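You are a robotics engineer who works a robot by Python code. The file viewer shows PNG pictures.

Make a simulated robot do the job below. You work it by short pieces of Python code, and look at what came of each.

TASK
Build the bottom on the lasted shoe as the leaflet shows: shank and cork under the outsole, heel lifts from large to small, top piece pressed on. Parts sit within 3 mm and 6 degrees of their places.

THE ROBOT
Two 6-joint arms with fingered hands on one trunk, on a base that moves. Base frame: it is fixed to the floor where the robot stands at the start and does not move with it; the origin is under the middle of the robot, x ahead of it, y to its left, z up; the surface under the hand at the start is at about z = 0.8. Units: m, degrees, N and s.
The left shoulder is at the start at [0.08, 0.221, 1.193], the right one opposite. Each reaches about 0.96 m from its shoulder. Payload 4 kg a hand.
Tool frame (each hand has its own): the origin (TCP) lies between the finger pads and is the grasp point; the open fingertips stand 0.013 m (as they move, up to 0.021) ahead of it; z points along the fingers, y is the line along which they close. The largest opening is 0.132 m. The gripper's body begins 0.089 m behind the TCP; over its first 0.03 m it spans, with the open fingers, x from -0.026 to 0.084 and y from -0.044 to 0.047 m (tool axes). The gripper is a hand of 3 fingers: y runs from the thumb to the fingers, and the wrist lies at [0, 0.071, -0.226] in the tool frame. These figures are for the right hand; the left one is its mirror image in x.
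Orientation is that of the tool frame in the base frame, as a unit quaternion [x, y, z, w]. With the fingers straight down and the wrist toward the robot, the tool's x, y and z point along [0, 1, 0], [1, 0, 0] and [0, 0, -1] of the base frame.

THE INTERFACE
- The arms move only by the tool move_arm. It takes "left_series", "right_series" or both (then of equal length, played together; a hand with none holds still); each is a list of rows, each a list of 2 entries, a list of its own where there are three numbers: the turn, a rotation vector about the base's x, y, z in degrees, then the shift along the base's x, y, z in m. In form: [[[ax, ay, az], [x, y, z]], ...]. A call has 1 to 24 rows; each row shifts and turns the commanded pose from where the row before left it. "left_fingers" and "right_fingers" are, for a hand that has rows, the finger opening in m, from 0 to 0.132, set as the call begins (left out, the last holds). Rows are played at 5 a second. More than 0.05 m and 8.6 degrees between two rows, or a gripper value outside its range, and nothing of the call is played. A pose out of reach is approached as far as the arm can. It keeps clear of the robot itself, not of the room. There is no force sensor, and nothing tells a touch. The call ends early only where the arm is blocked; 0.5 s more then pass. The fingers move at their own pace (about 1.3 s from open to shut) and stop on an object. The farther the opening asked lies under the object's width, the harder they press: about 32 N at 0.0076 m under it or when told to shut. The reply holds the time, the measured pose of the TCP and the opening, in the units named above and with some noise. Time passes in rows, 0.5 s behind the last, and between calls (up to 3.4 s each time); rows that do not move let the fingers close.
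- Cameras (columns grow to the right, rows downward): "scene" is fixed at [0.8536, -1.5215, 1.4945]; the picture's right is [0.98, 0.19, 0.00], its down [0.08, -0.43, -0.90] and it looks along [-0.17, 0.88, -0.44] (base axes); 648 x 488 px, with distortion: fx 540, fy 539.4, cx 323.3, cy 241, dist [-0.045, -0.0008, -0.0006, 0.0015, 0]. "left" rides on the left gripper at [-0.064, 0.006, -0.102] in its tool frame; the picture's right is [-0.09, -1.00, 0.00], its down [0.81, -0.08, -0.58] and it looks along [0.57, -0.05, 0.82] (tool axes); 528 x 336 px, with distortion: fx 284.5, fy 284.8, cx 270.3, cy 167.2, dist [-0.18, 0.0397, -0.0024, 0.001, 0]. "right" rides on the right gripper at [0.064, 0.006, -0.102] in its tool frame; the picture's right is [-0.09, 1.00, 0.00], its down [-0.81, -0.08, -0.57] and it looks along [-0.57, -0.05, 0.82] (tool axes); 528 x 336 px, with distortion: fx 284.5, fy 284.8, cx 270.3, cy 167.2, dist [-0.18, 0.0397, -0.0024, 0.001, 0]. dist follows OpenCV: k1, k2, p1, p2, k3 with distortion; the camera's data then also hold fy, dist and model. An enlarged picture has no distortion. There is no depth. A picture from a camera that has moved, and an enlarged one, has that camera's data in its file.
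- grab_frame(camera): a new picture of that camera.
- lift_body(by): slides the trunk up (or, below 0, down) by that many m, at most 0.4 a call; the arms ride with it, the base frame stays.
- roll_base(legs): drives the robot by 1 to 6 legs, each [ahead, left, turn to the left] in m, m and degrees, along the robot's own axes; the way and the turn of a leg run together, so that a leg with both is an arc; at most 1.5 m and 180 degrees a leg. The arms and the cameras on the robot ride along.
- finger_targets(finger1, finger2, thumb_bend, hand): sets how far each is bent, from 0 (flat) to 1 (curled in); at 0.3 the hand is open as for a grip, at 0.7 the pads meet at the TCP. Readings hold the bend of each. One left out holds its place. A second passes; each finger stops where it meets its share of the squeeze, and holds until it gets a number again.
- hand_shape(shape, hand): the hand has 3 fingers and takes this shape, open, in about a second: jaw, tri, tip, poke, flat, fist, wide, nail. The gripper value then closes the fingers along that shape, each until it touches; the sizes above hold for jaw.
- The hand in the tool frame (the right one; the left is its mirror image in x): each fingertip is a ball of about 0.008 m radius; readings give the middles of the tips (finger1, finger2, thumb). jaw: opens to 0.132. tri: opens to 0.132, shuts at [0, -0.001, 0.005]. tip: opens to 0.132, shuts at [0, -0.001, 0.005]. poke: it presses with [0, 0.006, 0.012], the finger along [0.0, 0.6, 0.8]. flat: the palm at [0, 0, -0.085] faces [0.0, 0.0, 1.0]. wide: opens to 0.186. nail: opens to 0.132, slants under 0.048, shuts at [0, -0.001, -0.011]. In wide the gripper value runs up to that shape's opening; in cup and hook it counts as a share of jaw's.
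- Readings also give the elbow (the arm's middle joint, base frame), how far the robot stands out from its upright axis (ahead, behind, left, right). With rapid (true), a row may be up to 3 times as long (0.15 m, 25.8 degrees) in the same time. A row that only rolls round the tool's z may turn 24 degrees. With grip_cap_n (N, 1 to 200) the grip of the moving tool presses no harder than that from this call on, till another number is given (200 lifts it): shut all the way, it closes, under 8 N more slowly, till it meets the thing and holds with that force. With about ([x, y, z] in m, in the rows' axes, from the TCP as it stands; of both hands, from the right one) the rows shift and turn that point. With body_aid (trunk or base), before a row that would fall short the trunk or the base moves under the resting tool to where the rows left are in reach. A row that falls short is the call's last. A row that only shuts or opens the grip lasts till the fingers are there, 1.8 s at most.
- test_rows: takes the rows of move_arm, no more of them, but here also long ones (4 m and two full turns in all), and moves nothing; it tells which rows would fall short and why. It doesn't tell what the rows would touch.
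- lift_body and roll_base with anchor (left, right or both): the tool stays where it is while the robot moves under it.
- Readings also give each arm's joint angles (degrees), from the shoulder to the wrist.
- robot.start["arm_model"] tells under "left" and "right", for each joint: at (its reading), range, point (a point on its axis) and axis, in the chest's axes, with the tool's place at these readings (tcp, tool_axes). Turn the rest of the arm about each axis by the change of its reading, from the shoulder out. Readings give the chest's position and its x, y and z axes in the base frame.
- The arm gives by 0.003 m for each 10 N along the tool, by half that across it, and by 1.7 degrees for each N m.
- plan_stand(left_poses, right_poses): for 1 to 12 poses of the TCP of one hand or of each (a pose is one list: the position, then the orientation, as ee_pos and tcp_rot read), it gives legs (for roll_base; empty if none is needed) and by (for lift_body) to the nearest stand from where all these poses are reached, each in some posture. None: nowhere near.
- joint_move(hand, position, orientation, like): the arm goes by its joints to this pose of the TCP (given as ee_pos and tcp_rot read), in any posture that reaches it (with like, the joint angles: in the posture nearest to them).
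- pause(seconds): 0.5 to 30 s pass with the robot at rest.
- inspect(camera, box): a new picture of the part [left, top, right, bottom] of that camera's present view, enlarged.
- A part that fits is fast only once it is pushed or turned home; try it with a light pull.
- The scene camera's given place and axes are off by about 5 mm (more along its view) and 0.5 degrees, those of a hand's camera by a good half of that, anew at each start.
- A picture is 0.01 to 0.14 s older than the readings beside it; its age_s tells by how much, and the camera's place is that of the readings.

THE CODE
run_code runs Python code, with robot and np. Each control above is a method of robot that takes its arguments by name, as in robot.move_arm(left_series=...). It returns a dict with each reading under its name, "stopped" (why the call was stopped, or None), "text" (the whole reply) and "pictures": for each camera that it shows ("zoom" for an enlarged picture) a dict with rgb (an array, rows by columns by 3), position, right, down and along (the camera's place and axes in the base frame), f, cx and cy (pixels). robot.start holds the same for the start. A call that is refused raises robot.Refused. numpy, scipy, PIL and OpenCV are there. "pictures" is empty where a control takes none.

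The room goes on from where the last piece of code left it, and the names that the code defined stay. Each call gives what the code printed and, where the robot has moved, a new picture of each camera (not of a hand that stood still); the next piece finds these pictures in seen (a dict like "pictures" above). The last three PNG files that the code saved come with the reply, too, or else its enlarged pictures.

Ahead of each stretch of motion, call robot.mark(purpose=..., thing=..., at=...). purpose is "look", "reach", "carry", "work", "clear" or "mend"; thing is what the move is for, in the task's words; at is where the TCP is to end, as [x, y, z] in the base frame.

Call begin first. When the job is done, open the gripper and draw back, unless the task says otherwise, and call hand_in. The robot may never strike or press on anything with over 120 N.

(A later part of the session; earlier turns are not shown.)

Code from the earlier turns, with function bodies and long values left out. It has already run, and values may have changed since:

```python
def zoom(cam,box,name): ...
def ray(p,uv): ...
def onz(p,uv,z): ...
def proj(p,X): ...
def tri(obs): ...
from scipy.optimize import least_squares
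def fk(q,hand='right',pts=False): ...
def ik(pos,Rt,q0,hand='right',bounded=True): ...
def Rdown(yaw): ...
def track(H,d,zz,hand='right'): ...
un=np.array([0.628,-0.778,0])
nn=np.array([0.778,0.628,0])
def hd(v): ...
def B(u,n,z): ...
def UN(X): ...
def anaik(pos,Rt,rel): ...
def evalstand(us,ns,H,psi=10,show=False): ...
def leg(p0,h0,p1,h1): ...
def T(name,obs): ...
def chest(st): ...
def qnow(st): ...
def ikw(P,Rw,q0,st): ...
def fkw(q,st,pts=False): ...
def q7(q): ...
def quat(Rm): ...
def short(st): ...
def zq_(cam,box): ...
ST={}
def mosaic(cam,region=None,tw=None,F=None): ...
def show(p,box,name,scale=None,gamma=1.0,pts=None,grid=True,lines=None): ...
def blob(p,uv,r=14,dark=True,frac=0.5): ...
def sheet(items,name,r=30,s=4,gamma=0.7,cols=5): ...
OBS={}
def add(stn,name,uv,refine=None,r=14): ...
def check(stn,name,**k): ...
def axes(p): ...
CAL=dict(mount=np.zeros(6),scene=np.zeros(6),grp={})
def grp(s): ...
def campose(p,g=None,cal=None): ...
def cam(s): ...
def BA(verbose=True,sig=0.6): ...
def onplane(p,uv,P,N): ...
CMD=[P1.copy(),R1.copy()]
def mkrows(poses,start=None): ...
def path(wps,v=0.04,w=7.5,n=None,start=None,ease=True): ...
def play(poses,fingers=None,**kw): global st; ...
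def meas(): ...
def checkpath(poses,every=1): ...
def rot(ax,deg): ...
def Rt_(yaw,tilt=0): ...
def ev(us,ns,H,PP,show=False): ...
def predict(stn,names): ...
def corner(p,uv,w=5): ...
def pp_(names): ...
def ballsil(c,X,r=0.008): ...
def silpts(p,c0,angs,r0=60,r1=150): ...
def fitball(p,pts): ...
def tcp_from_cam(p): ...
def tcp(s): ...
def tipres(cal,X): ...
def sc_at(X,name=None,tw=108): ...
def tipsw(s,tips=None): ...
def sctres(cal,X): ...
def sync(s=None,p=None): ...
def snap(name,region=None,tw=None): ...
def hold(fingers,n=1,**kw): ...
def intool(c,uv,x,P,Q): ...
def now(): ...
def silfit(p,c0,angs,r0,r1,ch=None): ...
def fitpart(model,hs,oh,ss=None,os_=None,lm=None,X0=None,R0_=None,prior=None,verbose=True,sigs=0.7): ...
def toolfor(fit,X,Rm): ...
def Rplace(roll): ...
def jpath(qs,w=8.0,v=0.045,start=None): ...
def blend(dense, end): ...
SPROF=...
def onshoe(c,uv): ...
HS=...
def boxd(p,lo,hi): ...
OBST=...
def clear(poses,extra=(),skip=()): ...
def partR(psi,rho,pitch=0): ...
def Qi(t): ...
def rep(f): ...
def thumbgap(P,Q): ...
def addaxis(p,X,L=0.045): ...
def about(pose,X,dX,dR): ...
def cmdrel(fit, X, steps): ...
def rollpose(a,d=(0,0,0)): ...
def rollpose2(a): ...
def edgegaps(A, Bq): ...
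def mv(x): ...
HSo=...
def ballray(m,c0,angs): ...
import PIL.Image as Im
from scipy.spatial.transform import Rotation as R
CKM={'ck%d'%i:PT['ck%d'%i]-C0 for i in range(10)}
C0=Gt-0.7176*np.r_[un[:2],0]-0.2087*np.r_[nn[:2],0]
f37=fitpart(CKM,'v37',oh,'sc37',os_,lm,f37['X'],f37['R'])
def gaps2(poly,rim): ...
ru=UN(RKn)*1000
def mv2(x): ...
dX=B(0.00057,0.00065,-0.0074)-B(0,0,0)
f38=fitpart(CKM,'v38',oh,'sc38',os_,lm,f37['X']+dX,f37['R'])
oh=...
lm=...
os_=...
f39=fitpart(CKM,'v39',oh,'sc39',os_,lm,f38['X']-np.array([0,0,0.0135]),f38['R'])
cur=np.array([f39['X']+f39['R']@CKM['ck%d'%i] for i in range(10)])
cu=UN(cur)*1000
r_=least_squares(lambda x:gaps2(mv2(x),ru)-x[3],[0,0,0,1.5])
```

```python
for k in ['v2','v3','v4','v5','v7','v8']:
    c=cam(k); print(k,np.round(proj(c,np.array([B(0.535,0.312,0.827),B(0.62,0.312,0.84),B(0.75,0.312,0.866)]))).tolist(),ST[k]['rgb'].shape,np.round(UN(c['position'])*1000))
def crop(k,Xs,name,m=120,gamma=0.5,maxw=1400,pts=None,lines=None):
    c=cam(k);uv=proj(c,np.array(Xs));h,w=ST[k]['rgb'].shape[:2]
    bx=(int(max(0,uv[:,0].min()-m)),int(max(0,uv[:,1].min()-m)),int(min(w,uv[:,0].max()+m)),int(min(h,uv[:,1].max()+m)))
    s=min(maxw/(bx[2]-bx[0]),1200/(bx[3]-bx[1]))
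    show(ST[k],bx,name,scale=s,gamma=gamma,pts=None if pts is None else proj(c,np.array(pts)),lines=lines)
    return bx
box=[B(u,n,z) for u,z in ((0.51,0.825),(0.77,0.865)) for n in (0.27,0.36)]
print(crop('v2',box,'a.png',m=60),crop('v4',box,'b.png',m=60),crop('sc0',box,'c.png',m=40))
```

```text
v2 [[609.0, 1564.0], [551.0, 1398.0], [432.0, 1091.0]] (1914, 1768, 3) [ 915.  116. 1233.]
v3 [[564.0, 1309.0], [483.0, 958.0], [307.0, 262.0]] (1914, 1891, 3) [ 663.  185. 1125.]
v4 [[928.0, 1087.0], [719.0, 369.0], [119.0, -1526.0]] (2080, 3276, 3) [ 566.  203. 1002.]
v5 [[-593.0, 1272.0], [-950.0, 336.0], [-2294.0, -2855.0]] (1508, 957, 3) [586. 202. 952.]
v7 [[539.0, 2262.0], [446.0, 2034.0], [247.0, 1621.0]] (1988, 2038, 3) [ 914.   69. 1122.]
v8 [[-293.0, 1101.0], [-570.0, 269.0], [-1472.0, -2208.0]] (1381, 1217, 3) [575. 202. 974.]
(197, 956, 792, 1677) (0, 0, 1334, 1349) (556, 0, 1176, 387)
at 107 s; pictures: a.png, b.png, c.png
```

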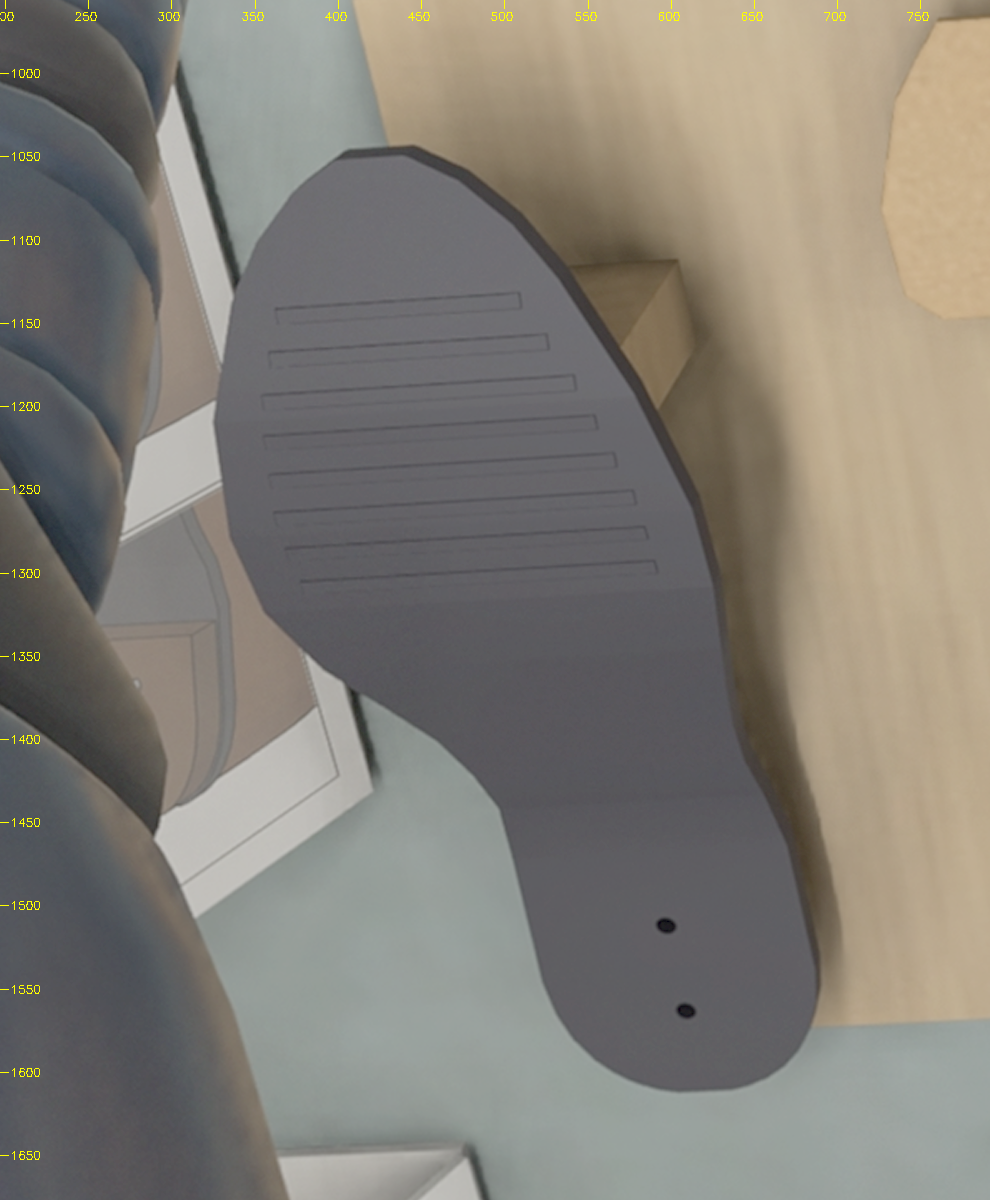

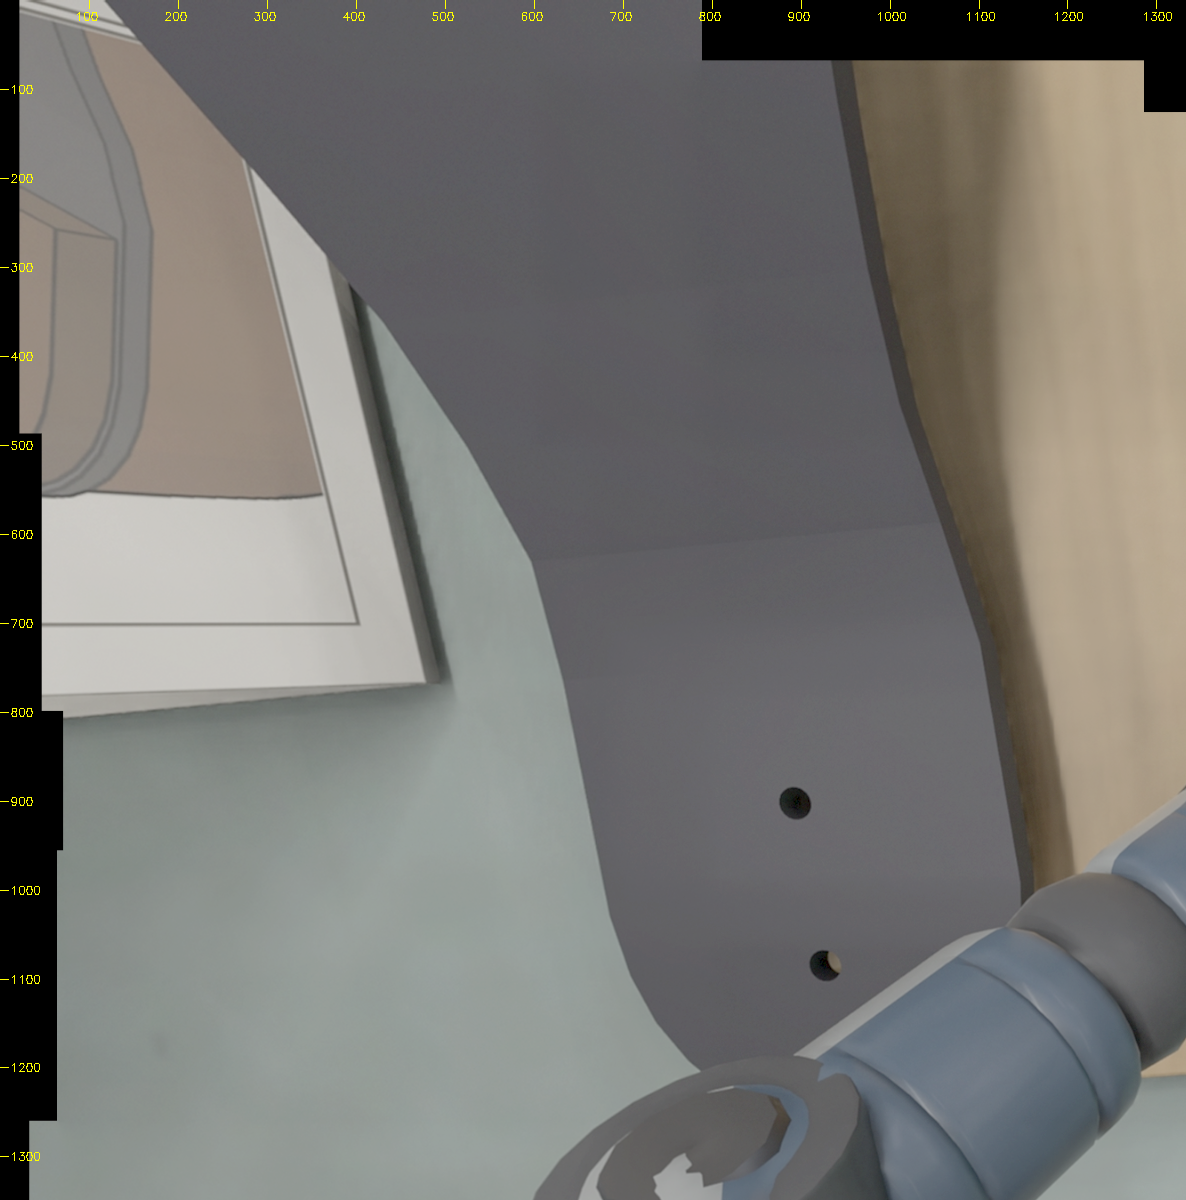

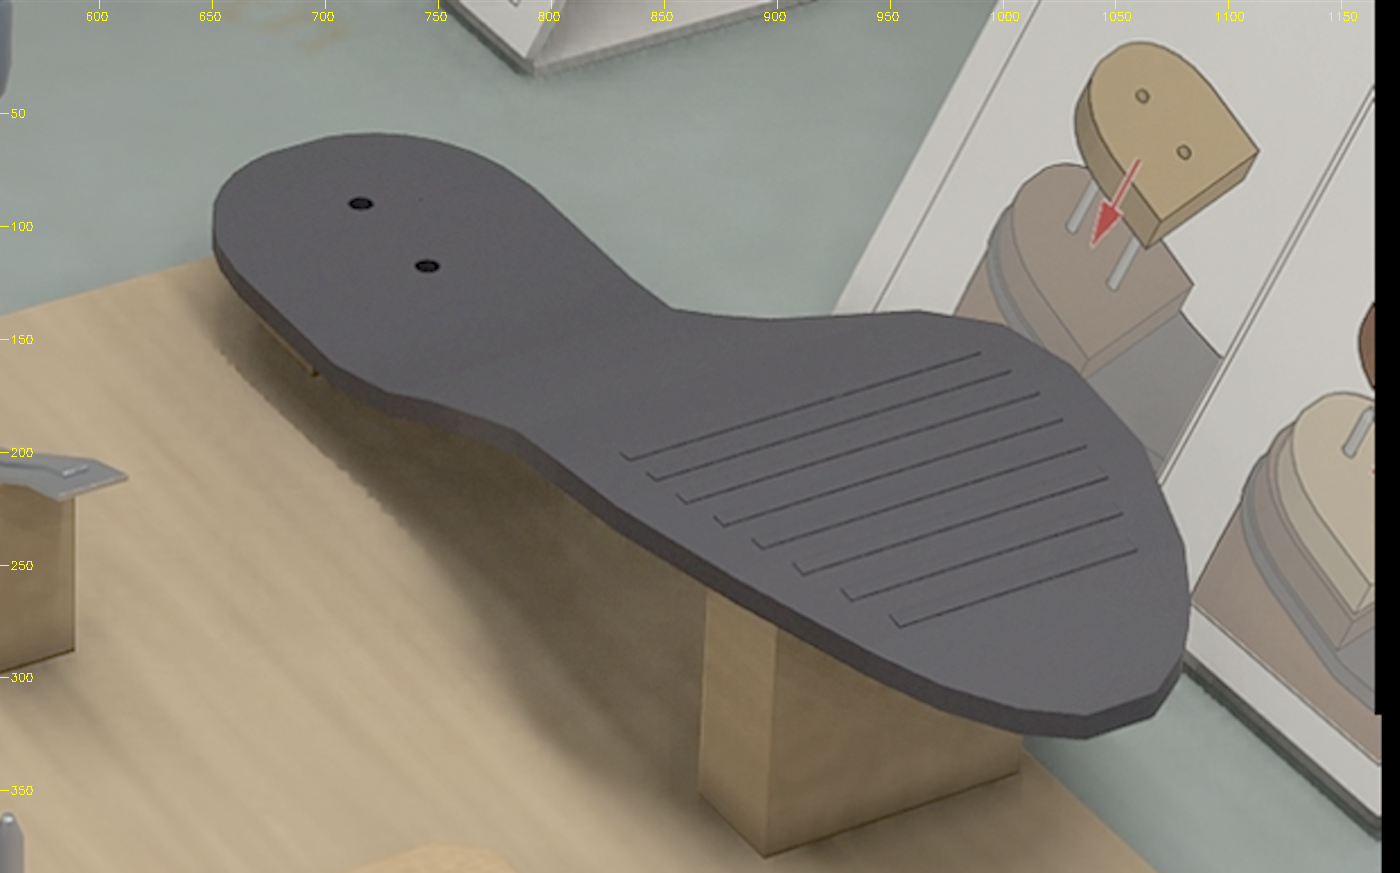

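```python
print(SPROF)
import cv2
def ortho(k,u0,u1,n0,n1,zf,s=5,gamma=0.5):
    c=cam(k);us=np.arange(u0,u1,1/s);ns=np.arange(n1,n0,-1/s)
    U,N=np.meshgrid(us,ns);Z=zf(U,N)
    X=C0+U[...,None]/1000*un+N[...,None]/1000*nn;X[...,2]=Z/1000
    uv=proj(c,X.reshape(-1,3)).reshape(U.shape+(2,)).astype(np.float32)
    im=cv2.remap(ST[k]['rgb'],uv[...,0],uv[...,1],cv2.INTER_LINEAR)
    im=(255*(im/255.)**gamma).astype(np.uint8).copy()
    for u in range(int(np.ceil(u0/10)*10),int(u1),10):
        x=int((u-u0)*s);cv2.line(im,(x,0),(x,6),(255,255,0),1)
        if u%20==0: cv2.putText(im,str(u),(x-12,18),cv2.FONT_HERSHEY_SIMPLEX,0.4,(255,255,0),1)
    for n_ in range(int(np.ceil(n0/10)*10),int(n1),10):
        y=int((n1-n_)*s);cv2.line(im,(0,y),(6,y),(255,255,0),1);cv2.putText(im,str(n_),(8,y+4),cv2.FONT_HERSHEY_SIMPLEX,0.4,(255,255,0),1)
    return im
sp=np.array(SPROF)
print(sp.shape)
```

```text
[[0.79   0.9381]
 [0.873  0.9381]
 [0.8874 0.9411]
 [0.9168 0.9548]
 [0.9463 0.9707]
 [0.9595 0.9748]
 [0.976  0.9773]]
(7, 2)
at 107 s; pictures: none, as the robot has not moved
```

```python
SP2=np.vstack([sp*1000,[[995.6,978.0],[1018,975.7],[1033,972.7],[1060,966]]])
zshoe=lambda U,N: np.interp(U,SP2[:,0],SP2[:,1])
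zsole=lambda U,N: np.interp(U+293,SP2[:,0],SP2[:,1])-938.1+827.3
ims=[ortho(k,495,785,255,375,zsole,s=4.5) for k in ['v2','v3']]
Im.fromarray(np.vstack(ims)).save('a.png')
ims=[ortho(k,495,785,255,375,zsole,s=4.5) for k in ['v4','sc0']]
Im.fromarray(np.vstack(ims)).save('b.png')
ims=[ortho(k,788,1078,255-236.4,375-236.4,zshoe,s=4.5,gamma=0.8) for k in ['v39','sc0']]
Im.fromarray(np.vstack(ims)).save('c.png')
```

```text
at 107 s; pictures: a.png, b.png, c.png
```

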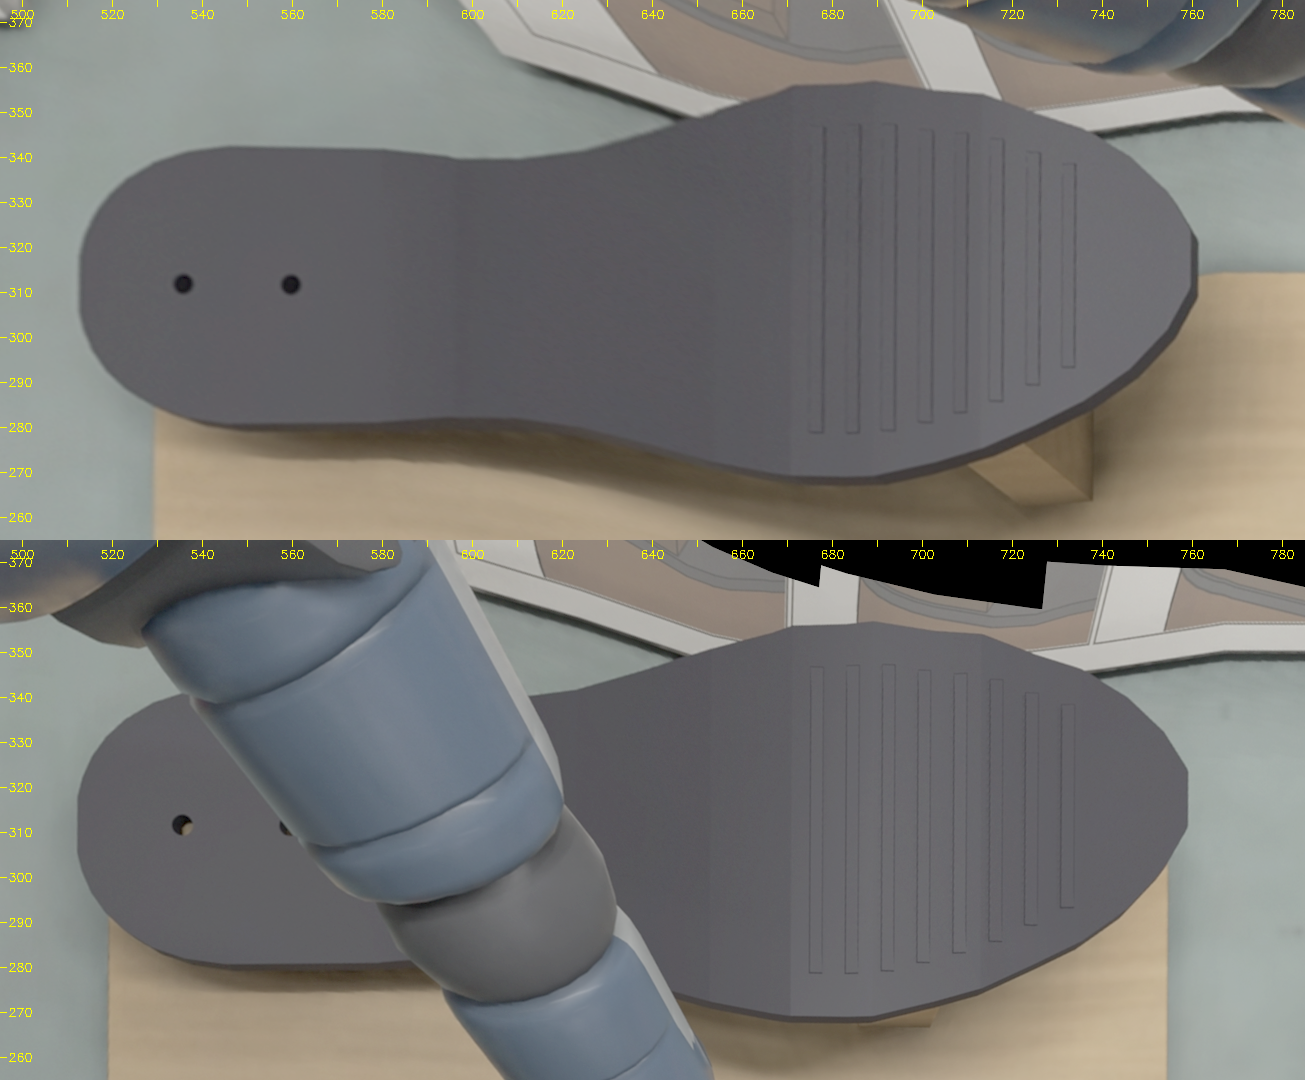

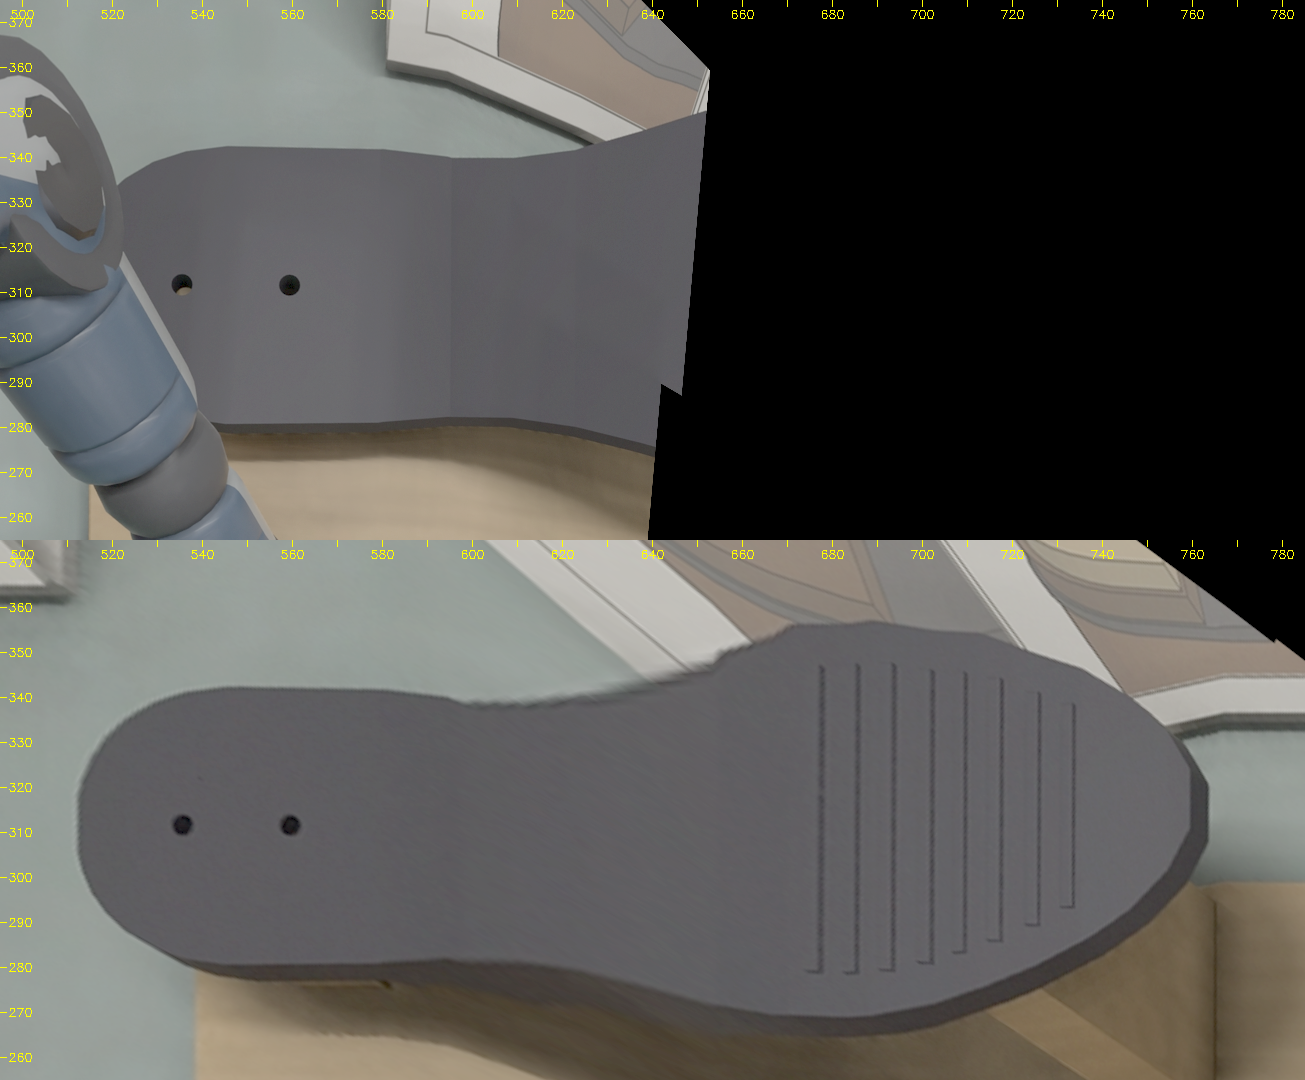

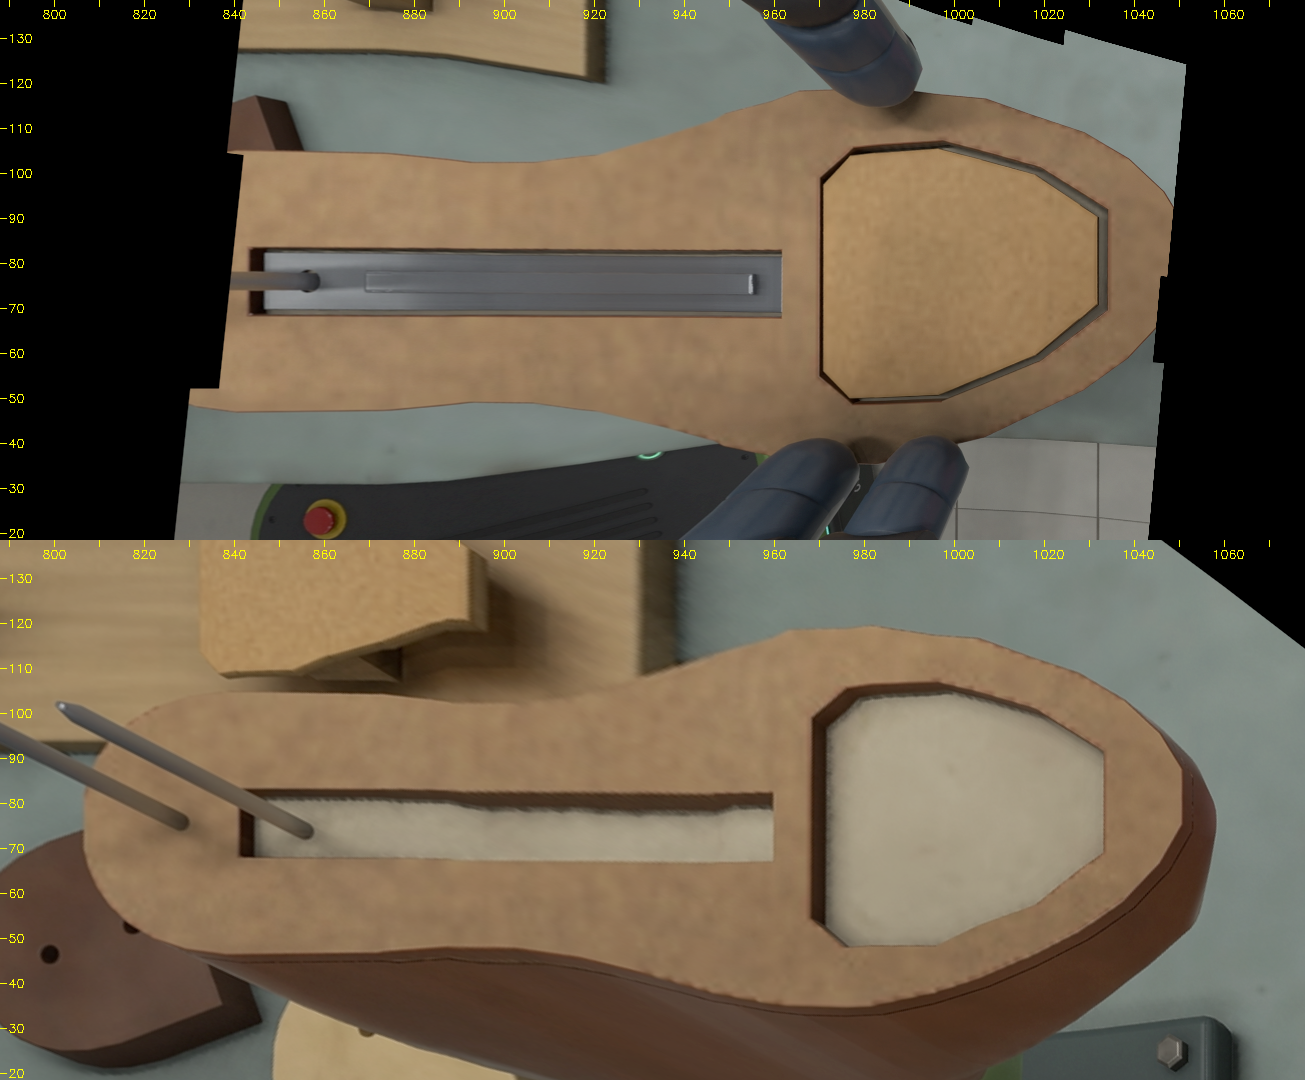

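```python
OL=np.array([[512.3,305,318],[515,297.5,326],[520,291,332.5],[528,285,338.3],[537,281.7,341.3],[546,280.7,342.4],[580,281.2,341.6],[595.5,282.2,339.8],[609,282.1,339.8],[623,280,341.6],[638,276.2,345.7],[653,272.1,350.3],[670.5,269.3,355.7],[689,269,356.8],[702,272,354.7],[713,274.5,354],[736,285,346],[745,291,340],[753,302,332.5],[759,311,323.5]])
us=np.arange(512.4,759,0.2);lo_=np.interp(us,OL[:,0],OL[:,1]);hi_=np.interp(us,OL[:,0],OL[:,2]);zz=zsole(us,0)
for wgt in (hi_-lo_,(hi_-lo_)*np.sqrt(1+np.gradient(zz,us)**2)):
    print('area',wgt.sum()*0.2,'com',(wgt*us).sum()/wgt.sum(),(wgt*(lo_+hi_)/2).sum()/wgt.sum(),(wgt*zz).sum()/wgt.sum()-2.5)
print('z top at 641',zsole(641,0))
Rso=Rt_(218.5,28);print(np.round(np.array([un,nn,[0,0,1]])@Rso,3))
for X in (B(0.639,0.311,0.854),B(0.932,0.075,1.02),B(0.932,0.075,0.97)):
    print(checkpath([[X,Rso]]))
ims=[ortho(k,590,690,262,362,zsole,s=6.5,gamma=0.45) for k in ['v2','v3','v4','sc0']]
Im.fromarray(np.vstack([np.hstack(ims[:2]),np.hstack(ims[2:])])).save('a.png')
```

```text
area 15967.177679484854 com 640.697257816564 312.36395755061403 846.9082916169788
area 16561.59085903916 com 640.6522349378926 312.33143364783643 846.8969259395026
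z top at 641 853.2705084745762
[[ 0.883 -0.007  0.469]
 [-0.006 -1.    -0.004]
 [ 0.469  0.    -0.883]]
0 [0.6388 0.3109 0.854 ] [ 27.  15.  76. -12. -46. 157.] err 0.0 margin 14.7
None
0 [0.9317 0.075  1.02  ] [ 72.  21.  97.  25. -77. 110.] err 0.0 margin 34.6
None
0 [0.9317 0.075  0.97  ] [ 72.  19.  91.  26. -70. 107.] err 0.0 margin 34.6
None
at 107 s; pictures: a.png
```

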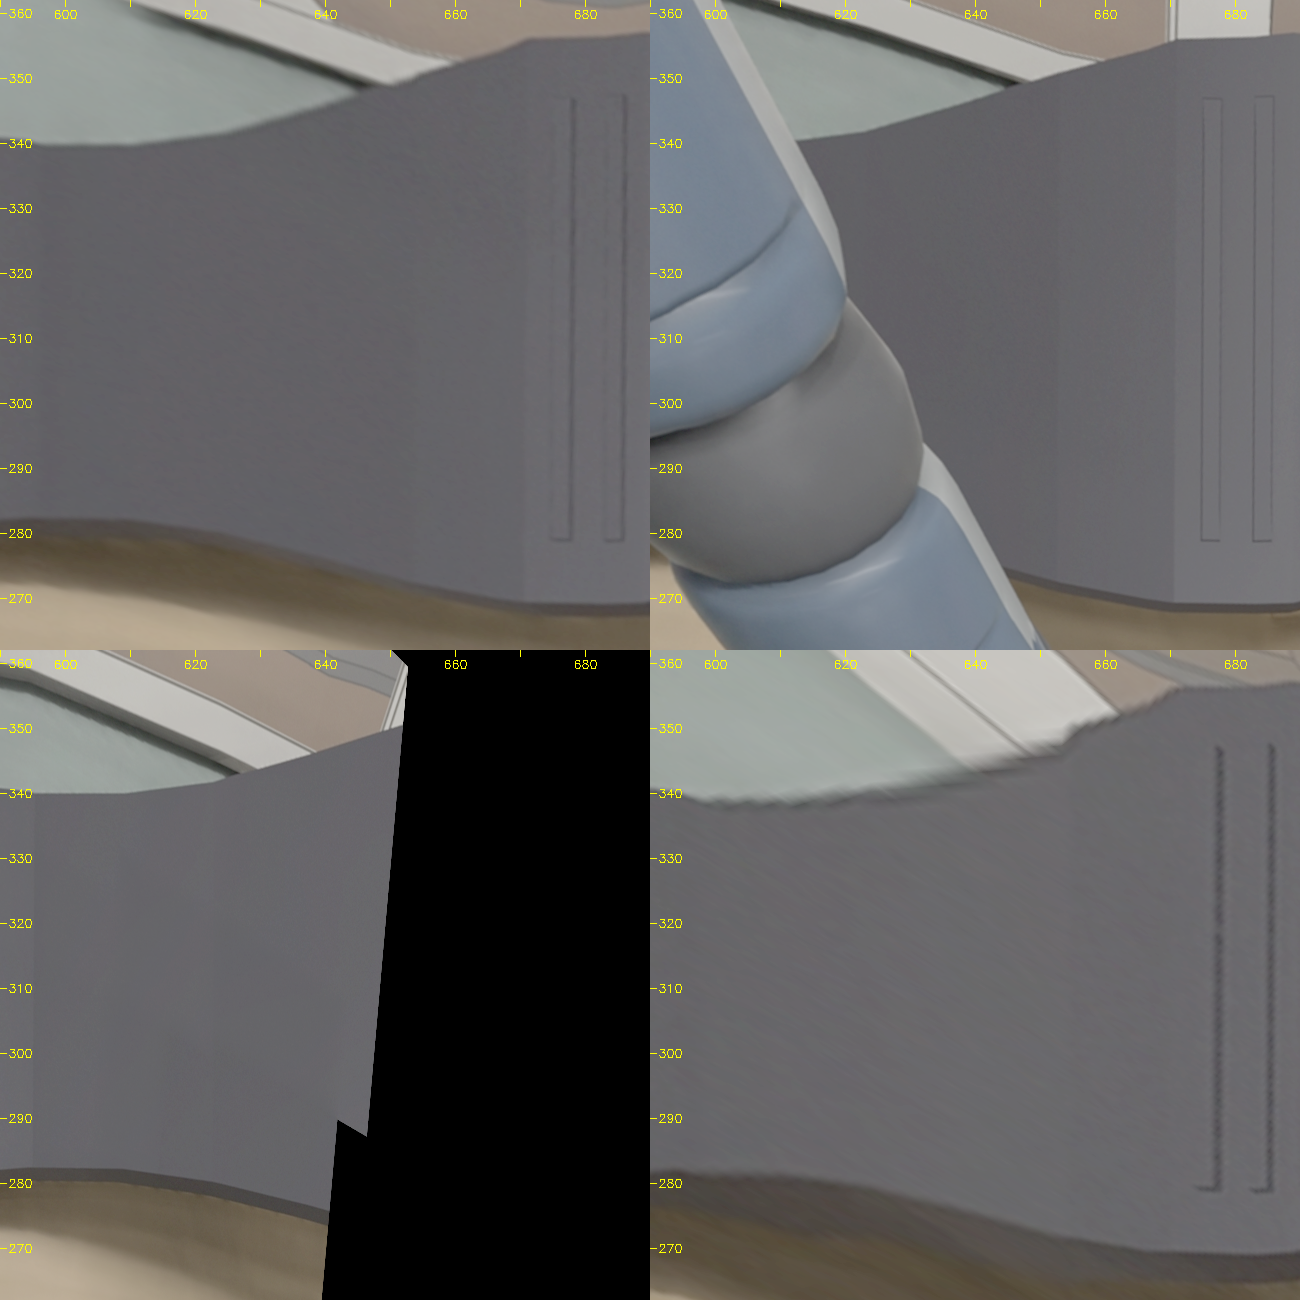

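```python
del OBST['sole']
OBST['leaf']=((0.58,0.385,0.8),(1.0,0.6,0.86));OBST['leaf2']=((0.58,0.42,0.8),(1.0,0.6,0.95));OBST['leaf3']=((0.58,0.47,0.8),(1.0,0.6,1.1))
Rso=rot(Rt_(218.5,28)[:,0],-0.6)@Rt_(218.5,28)
print(np.round(np.array([un,nn,[0,0,1]])@Rso,3))
Gso=B(0.6370,0.3100,0.8548)
def slerp(Ra,Rb,t): return Ra@R.from_rotvec(t*R.from_matrix(Ra.T@Rb).as_rotvec()).as_matrix()
from scipy.interpolate import CubicSpline,BSpline
def bez(ctrl,Ra,Rb,n,r0=0.0,r1=1.0,e0=0.45,e1=0.25,rfun=None):
    # smooth B-spline path through control polygon, eased in and out
    ctrl=np.array(ctrl);k=min(3,len(ctrl)-1)
    t=np.r_[np.zeros(k),np.linspace(0,1,len(ctrl)-k+1),np.ones(k)]
    s=np.linspace(0,1,2001);Pp=BSpline(t,ctrl,k)(s);L=np.r_[0,np.cumsum(np.linalg.norm(np.diff(Pp,axis=0),axis=1))]
    w=np.ones(n)
    for i,f in enumerate((e0,(1+e0)/2+0.05)): 
        if n>4: w[i]=min(1,f)
    for i,f in enumerate((e1,e1+0.25,e1+0.5)): 
        if n>5: w[-1-i]=min(1,f)
    a=np.cumsum(w)/w.sum();out=[]
    for x in a:
        p_=np.array([np.interp(x*L[-1],L,Pp[:,j]) for j in range(3)])
        y=np.clip((x-r0)/(r1-r0),0,1);y=0.5*y+0.5*y*y*(3-2*y)
        out.append([p_,slerp(Ra,Rb,y) if rfun is None else rfun(y)])
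    return out
def stepinfo(ps):
    pr_=CMD;o=[]
    for q in ps:
        o.append((round(1000*np.linalg.norm(q[0]-pr_[0]),1),round(np.degrees(np.linalg.norm(R.from_matrix(q[1]@pr_[1].T).as_rotvec())),1)));pr_=q
    return o
ps=bez([CMD[0],CMD[0]+[0,0,0.045],B(0.86,0.20,1.04),B(0.66,0.305,0.98),B(0.628,0.310,0.91),Gso],CMD[1],Rso,17,r0=0.06,r1=0.85)
for q in ps: print(np.round(UN(q[0])*1000,1))
print(stepinfo(ps))
HS0=HS;HS=HSo
print(clear(ps));HS=HS0
checkpath(ps,every=2)
```

```text
[[ 0.883 -0.012  0.469]
 [-0.006 -1.    -0.014]
 [ 0.469  0.01  -0.883]]
[ 983.5   80.7 1010.2]
[ 967.    96.  1026.4]
[ 940.5  119.8 1033.8]
[ 912.8  143.5 1035.1]
[ 884.6  166.5 1033.3]
[ 855.8  188.5 1029.5]
[ 826.3  209.3 1024.3]
[ 796.3  228.8 1017.4]
[ 765.9  246.9 1008.8]
[735.4 263.8 998. ]
[705.3 279.1 984.4]
[676.6 292.5 966.4]
[652.  302.6 941.7]
[637.2 308.1 909.1]
[634.4 309.6 882. ]
[635.5 309.9 863.8]
[636.8 309.9 854.8]
[(np.float64(16.2), np.float64(0.0)), (np.float64(27.8), np.float64(0.4)), (np.float64(36.4), np.float64(1.7)), (np.float64(36.4), np.float64(2.2)), (np.float64(36.5), np.float64(2.5)), (np.float64(36.5), np.float64(2.8)), (np.float64(36.5), np.float64(3.0)), (np.float64(36.5), np.float64(3.0)), (np.float64(36.5), np.float64(2.9)), (np.float64(36.5), np.float64(2.8)), (np.float64(36.4), np.float64(2.5)), (np.float64(36.4), np.float64(2.1)), (np.float64(36.3), np.float64(1.7)), (np.float64(36.2), np.float64(0.4)), (np.float64(27.3), np.float64(0.0)), (np.float64(18.2), np.float64(0.0)), (np.float64(9.1), np.float64(0.0))]
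{'bench': (0.034, 16, (-0.012, 0.042, 0.005)), 'heel': (0.078, 4, (-0.012, 0.042, 0.005)), 'waist': (0.06, 0, (-0.012, 0.042, 0.005)), 'fore': (0.015, 0, (-0.012, 0.042, 0.005)), 'pins': (0.057, 4, (-0.012, 0.042, 0.005)), 'post': (0.045, 16, (-0.012, 0.042, 0.005)), 'pegs': (0.211, 16, (-0.012, 0.05, -0.045)), 'mould': (0.248, 14, (-0.012, 0.05, -0.045)), 'leaf': (0.018, 16, (0, -0.047, -0.015)), 'leaf2': (0.045, 16, (0, -0.05, -0.045)), 'leaf3': (0.095, 16, (0, -0.05, -0.045))}
0 [0.9835 0.0807 1.0102] [ 78.  46.  57.  36. -87. 114.] err 0.0 margin 27.9
2 [0.9405 0.1198 1.0338] [ 73.  41.  70.  34. -90. 122.] err 0.0 margin 25.4
4 [0.8846 0.1665 1.0333] [ 65.  34.  82.  28. -87. 127.] err 0.0 margin 27.8
6 [0.8263 0.2093 1.0243] [ 57.  28.  90.  21. -82. 132.] err 0.0 margin 32.6
8 [0.7659 0.2469 1.0088] [ 47.  22.  95.  11. -76. 137.] err 0.0 margin 34.8
10 [0.7053 0.2791 0.9844] [ 37.  18.  95.   1. -69. 144.] err 0.0 margin 28.2
12 [0.652  0.3026 0.9417] [ 29.  16.  91.  -9. -60. 152.] err 0.0 margin 20.1
14 [0.6344 0.3096 0.882 ] [ 26.  15.  82. -12. -51. 157.] err 0.0 margin 15.1
16 [0.6368 0.3099 0.8548] [ 26.  15.  77. -13. -46. 158.] err 0.0 margin 14.1
at 107 s; pictures: none, as the robot has not moved
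```

```python
robot.mark(purpose="reach",thing="outsole",at=[float(x) for x in np.round(Gso,4)])
play(ps,fingers=0.088)
snap('v40'); sc_at(B(0.63,0.31,0.85),'sc40')
Im.fromarray(ST['v40']['rgb']).resize((1638,1040),Im.LANCZOS).save('a.png')
show(ST['sc40'],(0,0,648,488),'b.png',scale=2,gamma=0.6)
```

```text
t 111.3 stopped None UN [0.6358 0.3093 0.8532] rot [ 0.2832 -0.3765 -0.8821] yaw 218.14 grip 0.0893 q [ 26.6  15.1  77.1 -13.  -46.7 157.8] H 1.4325
   tips [[0.0115, 0.0521, 0.0045], [-0.0126, 0.0512, 0.0049], [-0.0007, -0.0533, 0.0045]] [0.43, 0.44, 0.43] | 
   meas-cmd mm(u,n,z) [-1.02 -0.61 -1.6 ] deg [-0.08 -0.1  -0.07]
v40 (2080, 3276, 3) tcp [635.6648 309.9944 853.9374] cmd [636.7885 309.8971 854.8   ]
at 111 s; pictures: scene, right, a.png, b.png
```

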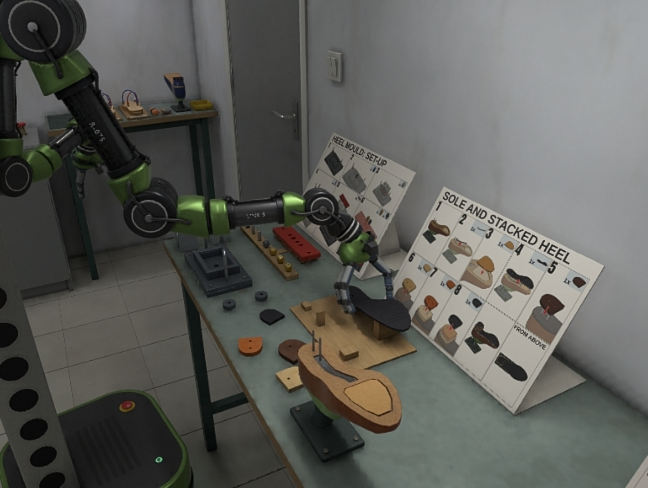

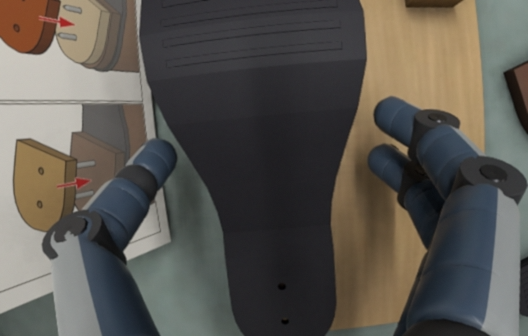

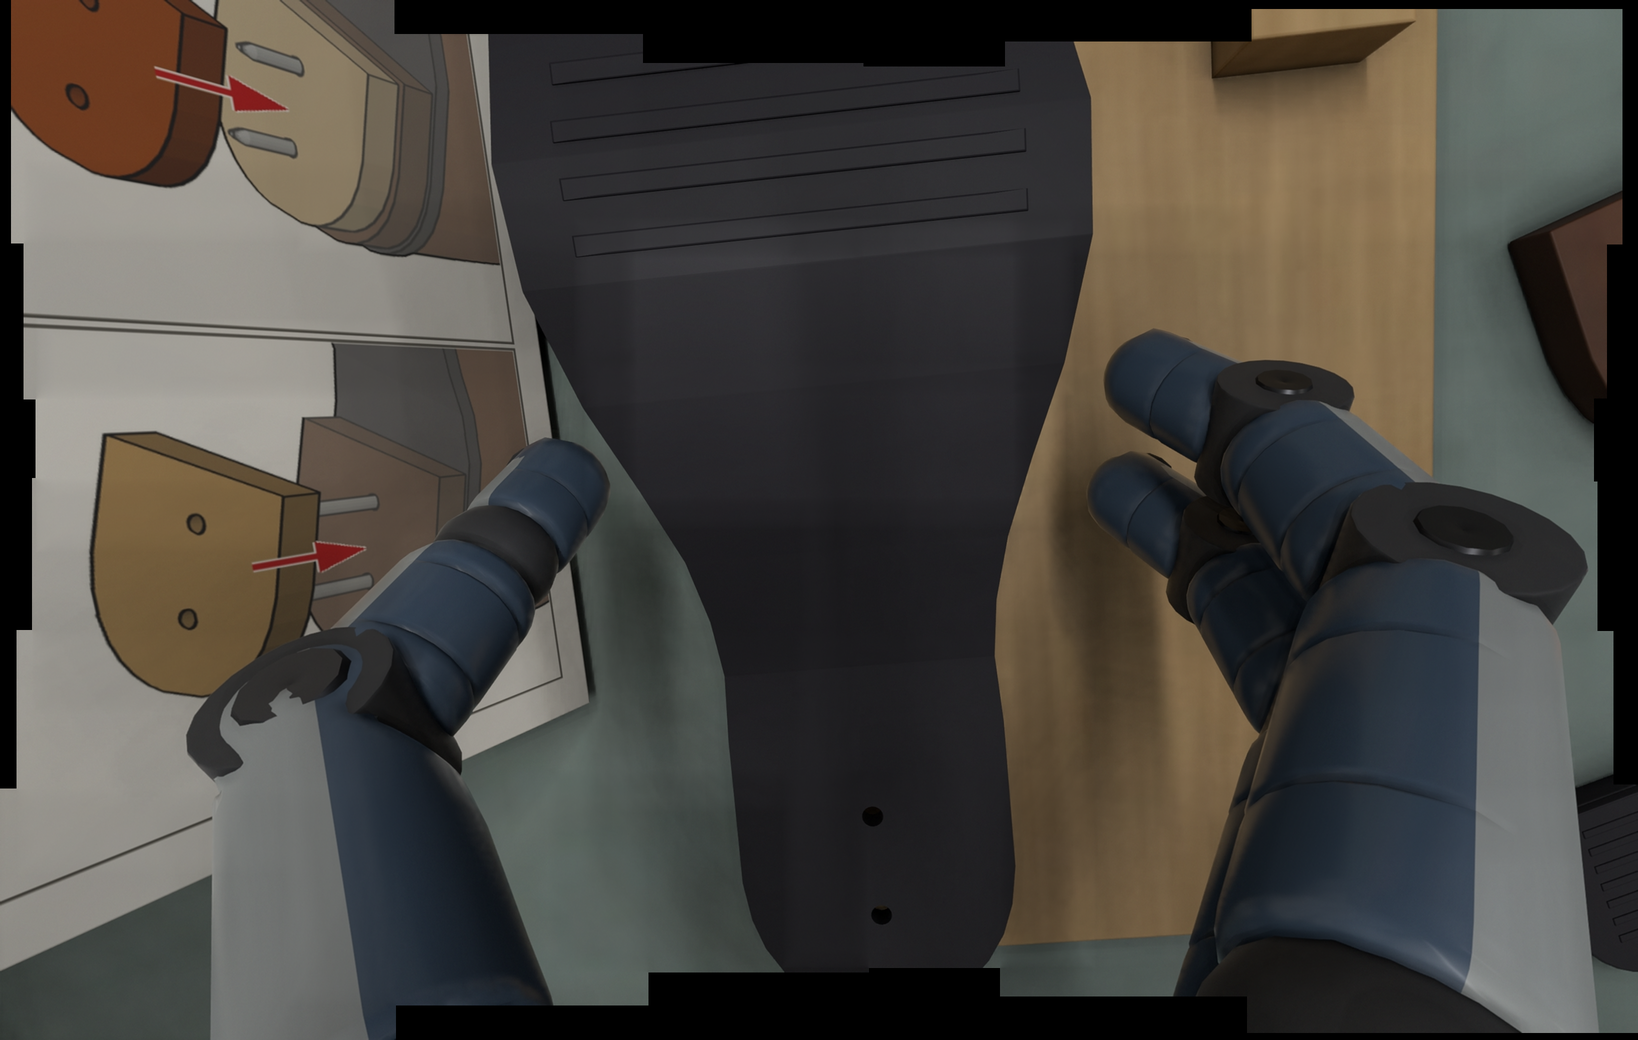

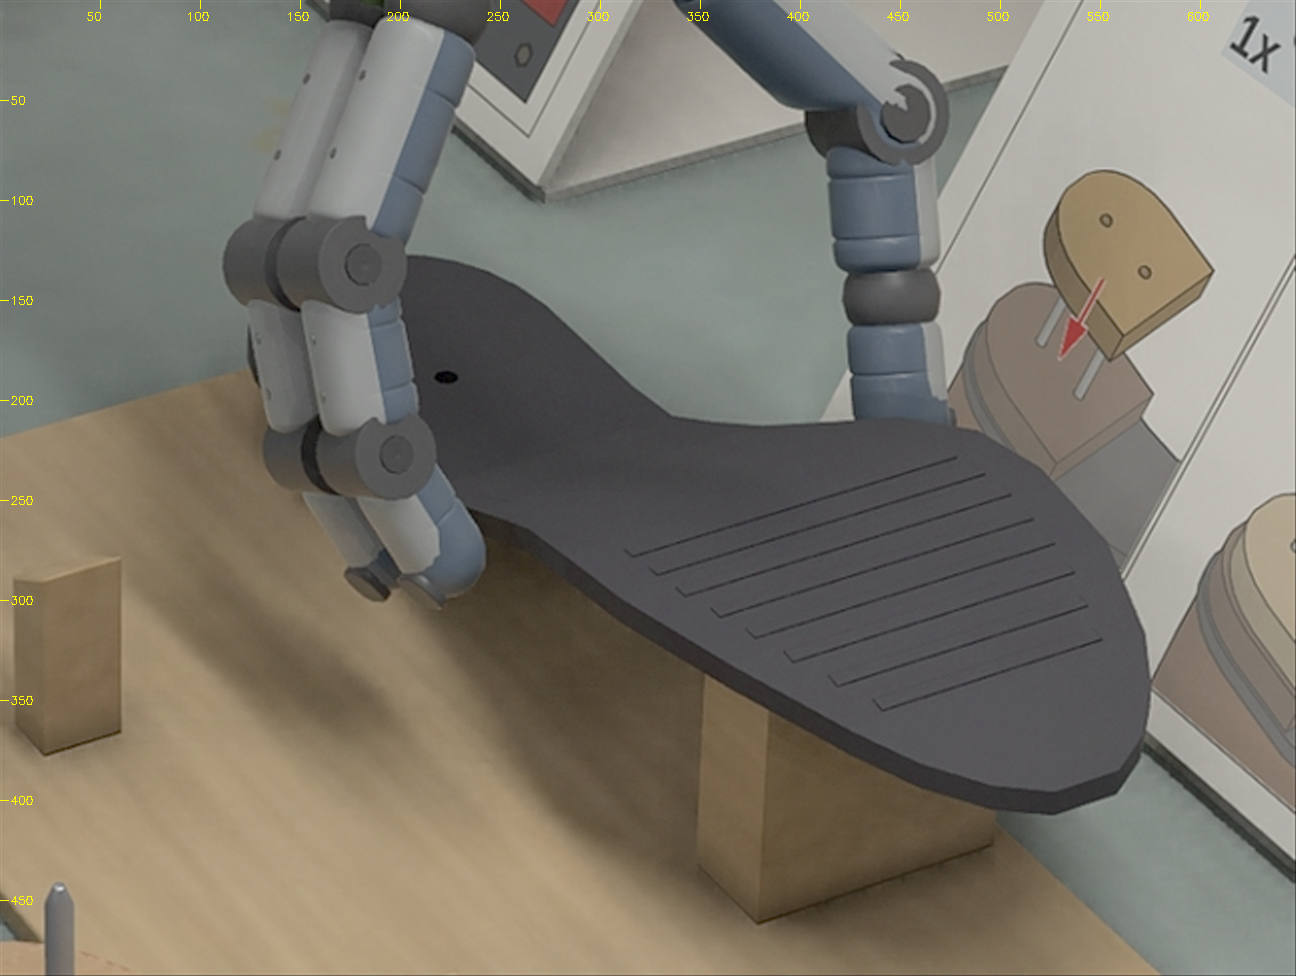

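```python
def onsurf(c,uv,zf,z0=0.85):
    z=z0
    for _ in range(30):
        X=np.ravel(onz(c,uv,z));u=UN(X)*1000;z=0.5*z+0.5*float(zf(u[0],u[1]))/1000
    return X
f40=dict(r1a=(1146,473),r1b=(2055,376),r2a=(1120,359),r2b=(2050,256),r3a=(1103,242),r3b=(2036,136),e670a=(1046,584),e670b=(2186,468),e595a=(1450,1350),e595b=(1990,1312),e689a=(984,326),e689b=(2182,196))
c=cam('v40');SOX={}
for k,v in f40.items():
    SOX[k]=onsurf(c,v,zsole);print(k,np.round(UN(SOX[k])*1000,1))
sheet([(k,ST['v40'],v) for k,v in f40.items()]+[('soF',ST['v40'],(1745,1632)),('soR',ST['v40'],(1762,1829))],'a.png',gamma=0.45)
def sheet2(stn,names,XX,fn,r=15,s=8,gamma=0.45,cols=6):
    c=cam(stn);its=[]
    for k in names:
        uv=proj(c,XX[k])[0];h,w=ST[stn]['rgb'].shape[:2]
        if r<uv[0]<w-r and r<uv[1]<h-r: its.append((k,ST[stn],tuple(np.round(uv))))
    sheet(its,fn,r=r,s=s,gamma=gamma,cols=cols)
sheet2('v3',list(f40),SOX,'b.png');sheet2('sc0',list(f40),SOX,'c.png')
```

```text
r1a [677.1 347.3 865.6]
r1b [676.9 279.4 865.6]
r2a [685.  347.7 866.6]
r2b [684.8 279.5 866.6]
r3a [693.  347.6 866.9]
r3b [692.8 280.  866.8]
e670a [670.1 356.6 864.5]
e670b [669.7 270.  864.5]
e595a [595.  340.8 830.6]
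e595b [594.4 283.4 830.3]
e689a [688.3 357.4 866.7]
e689b [687.8 270.  866.7]
at 111 s; pictures: a.png, b.png, c.png
```

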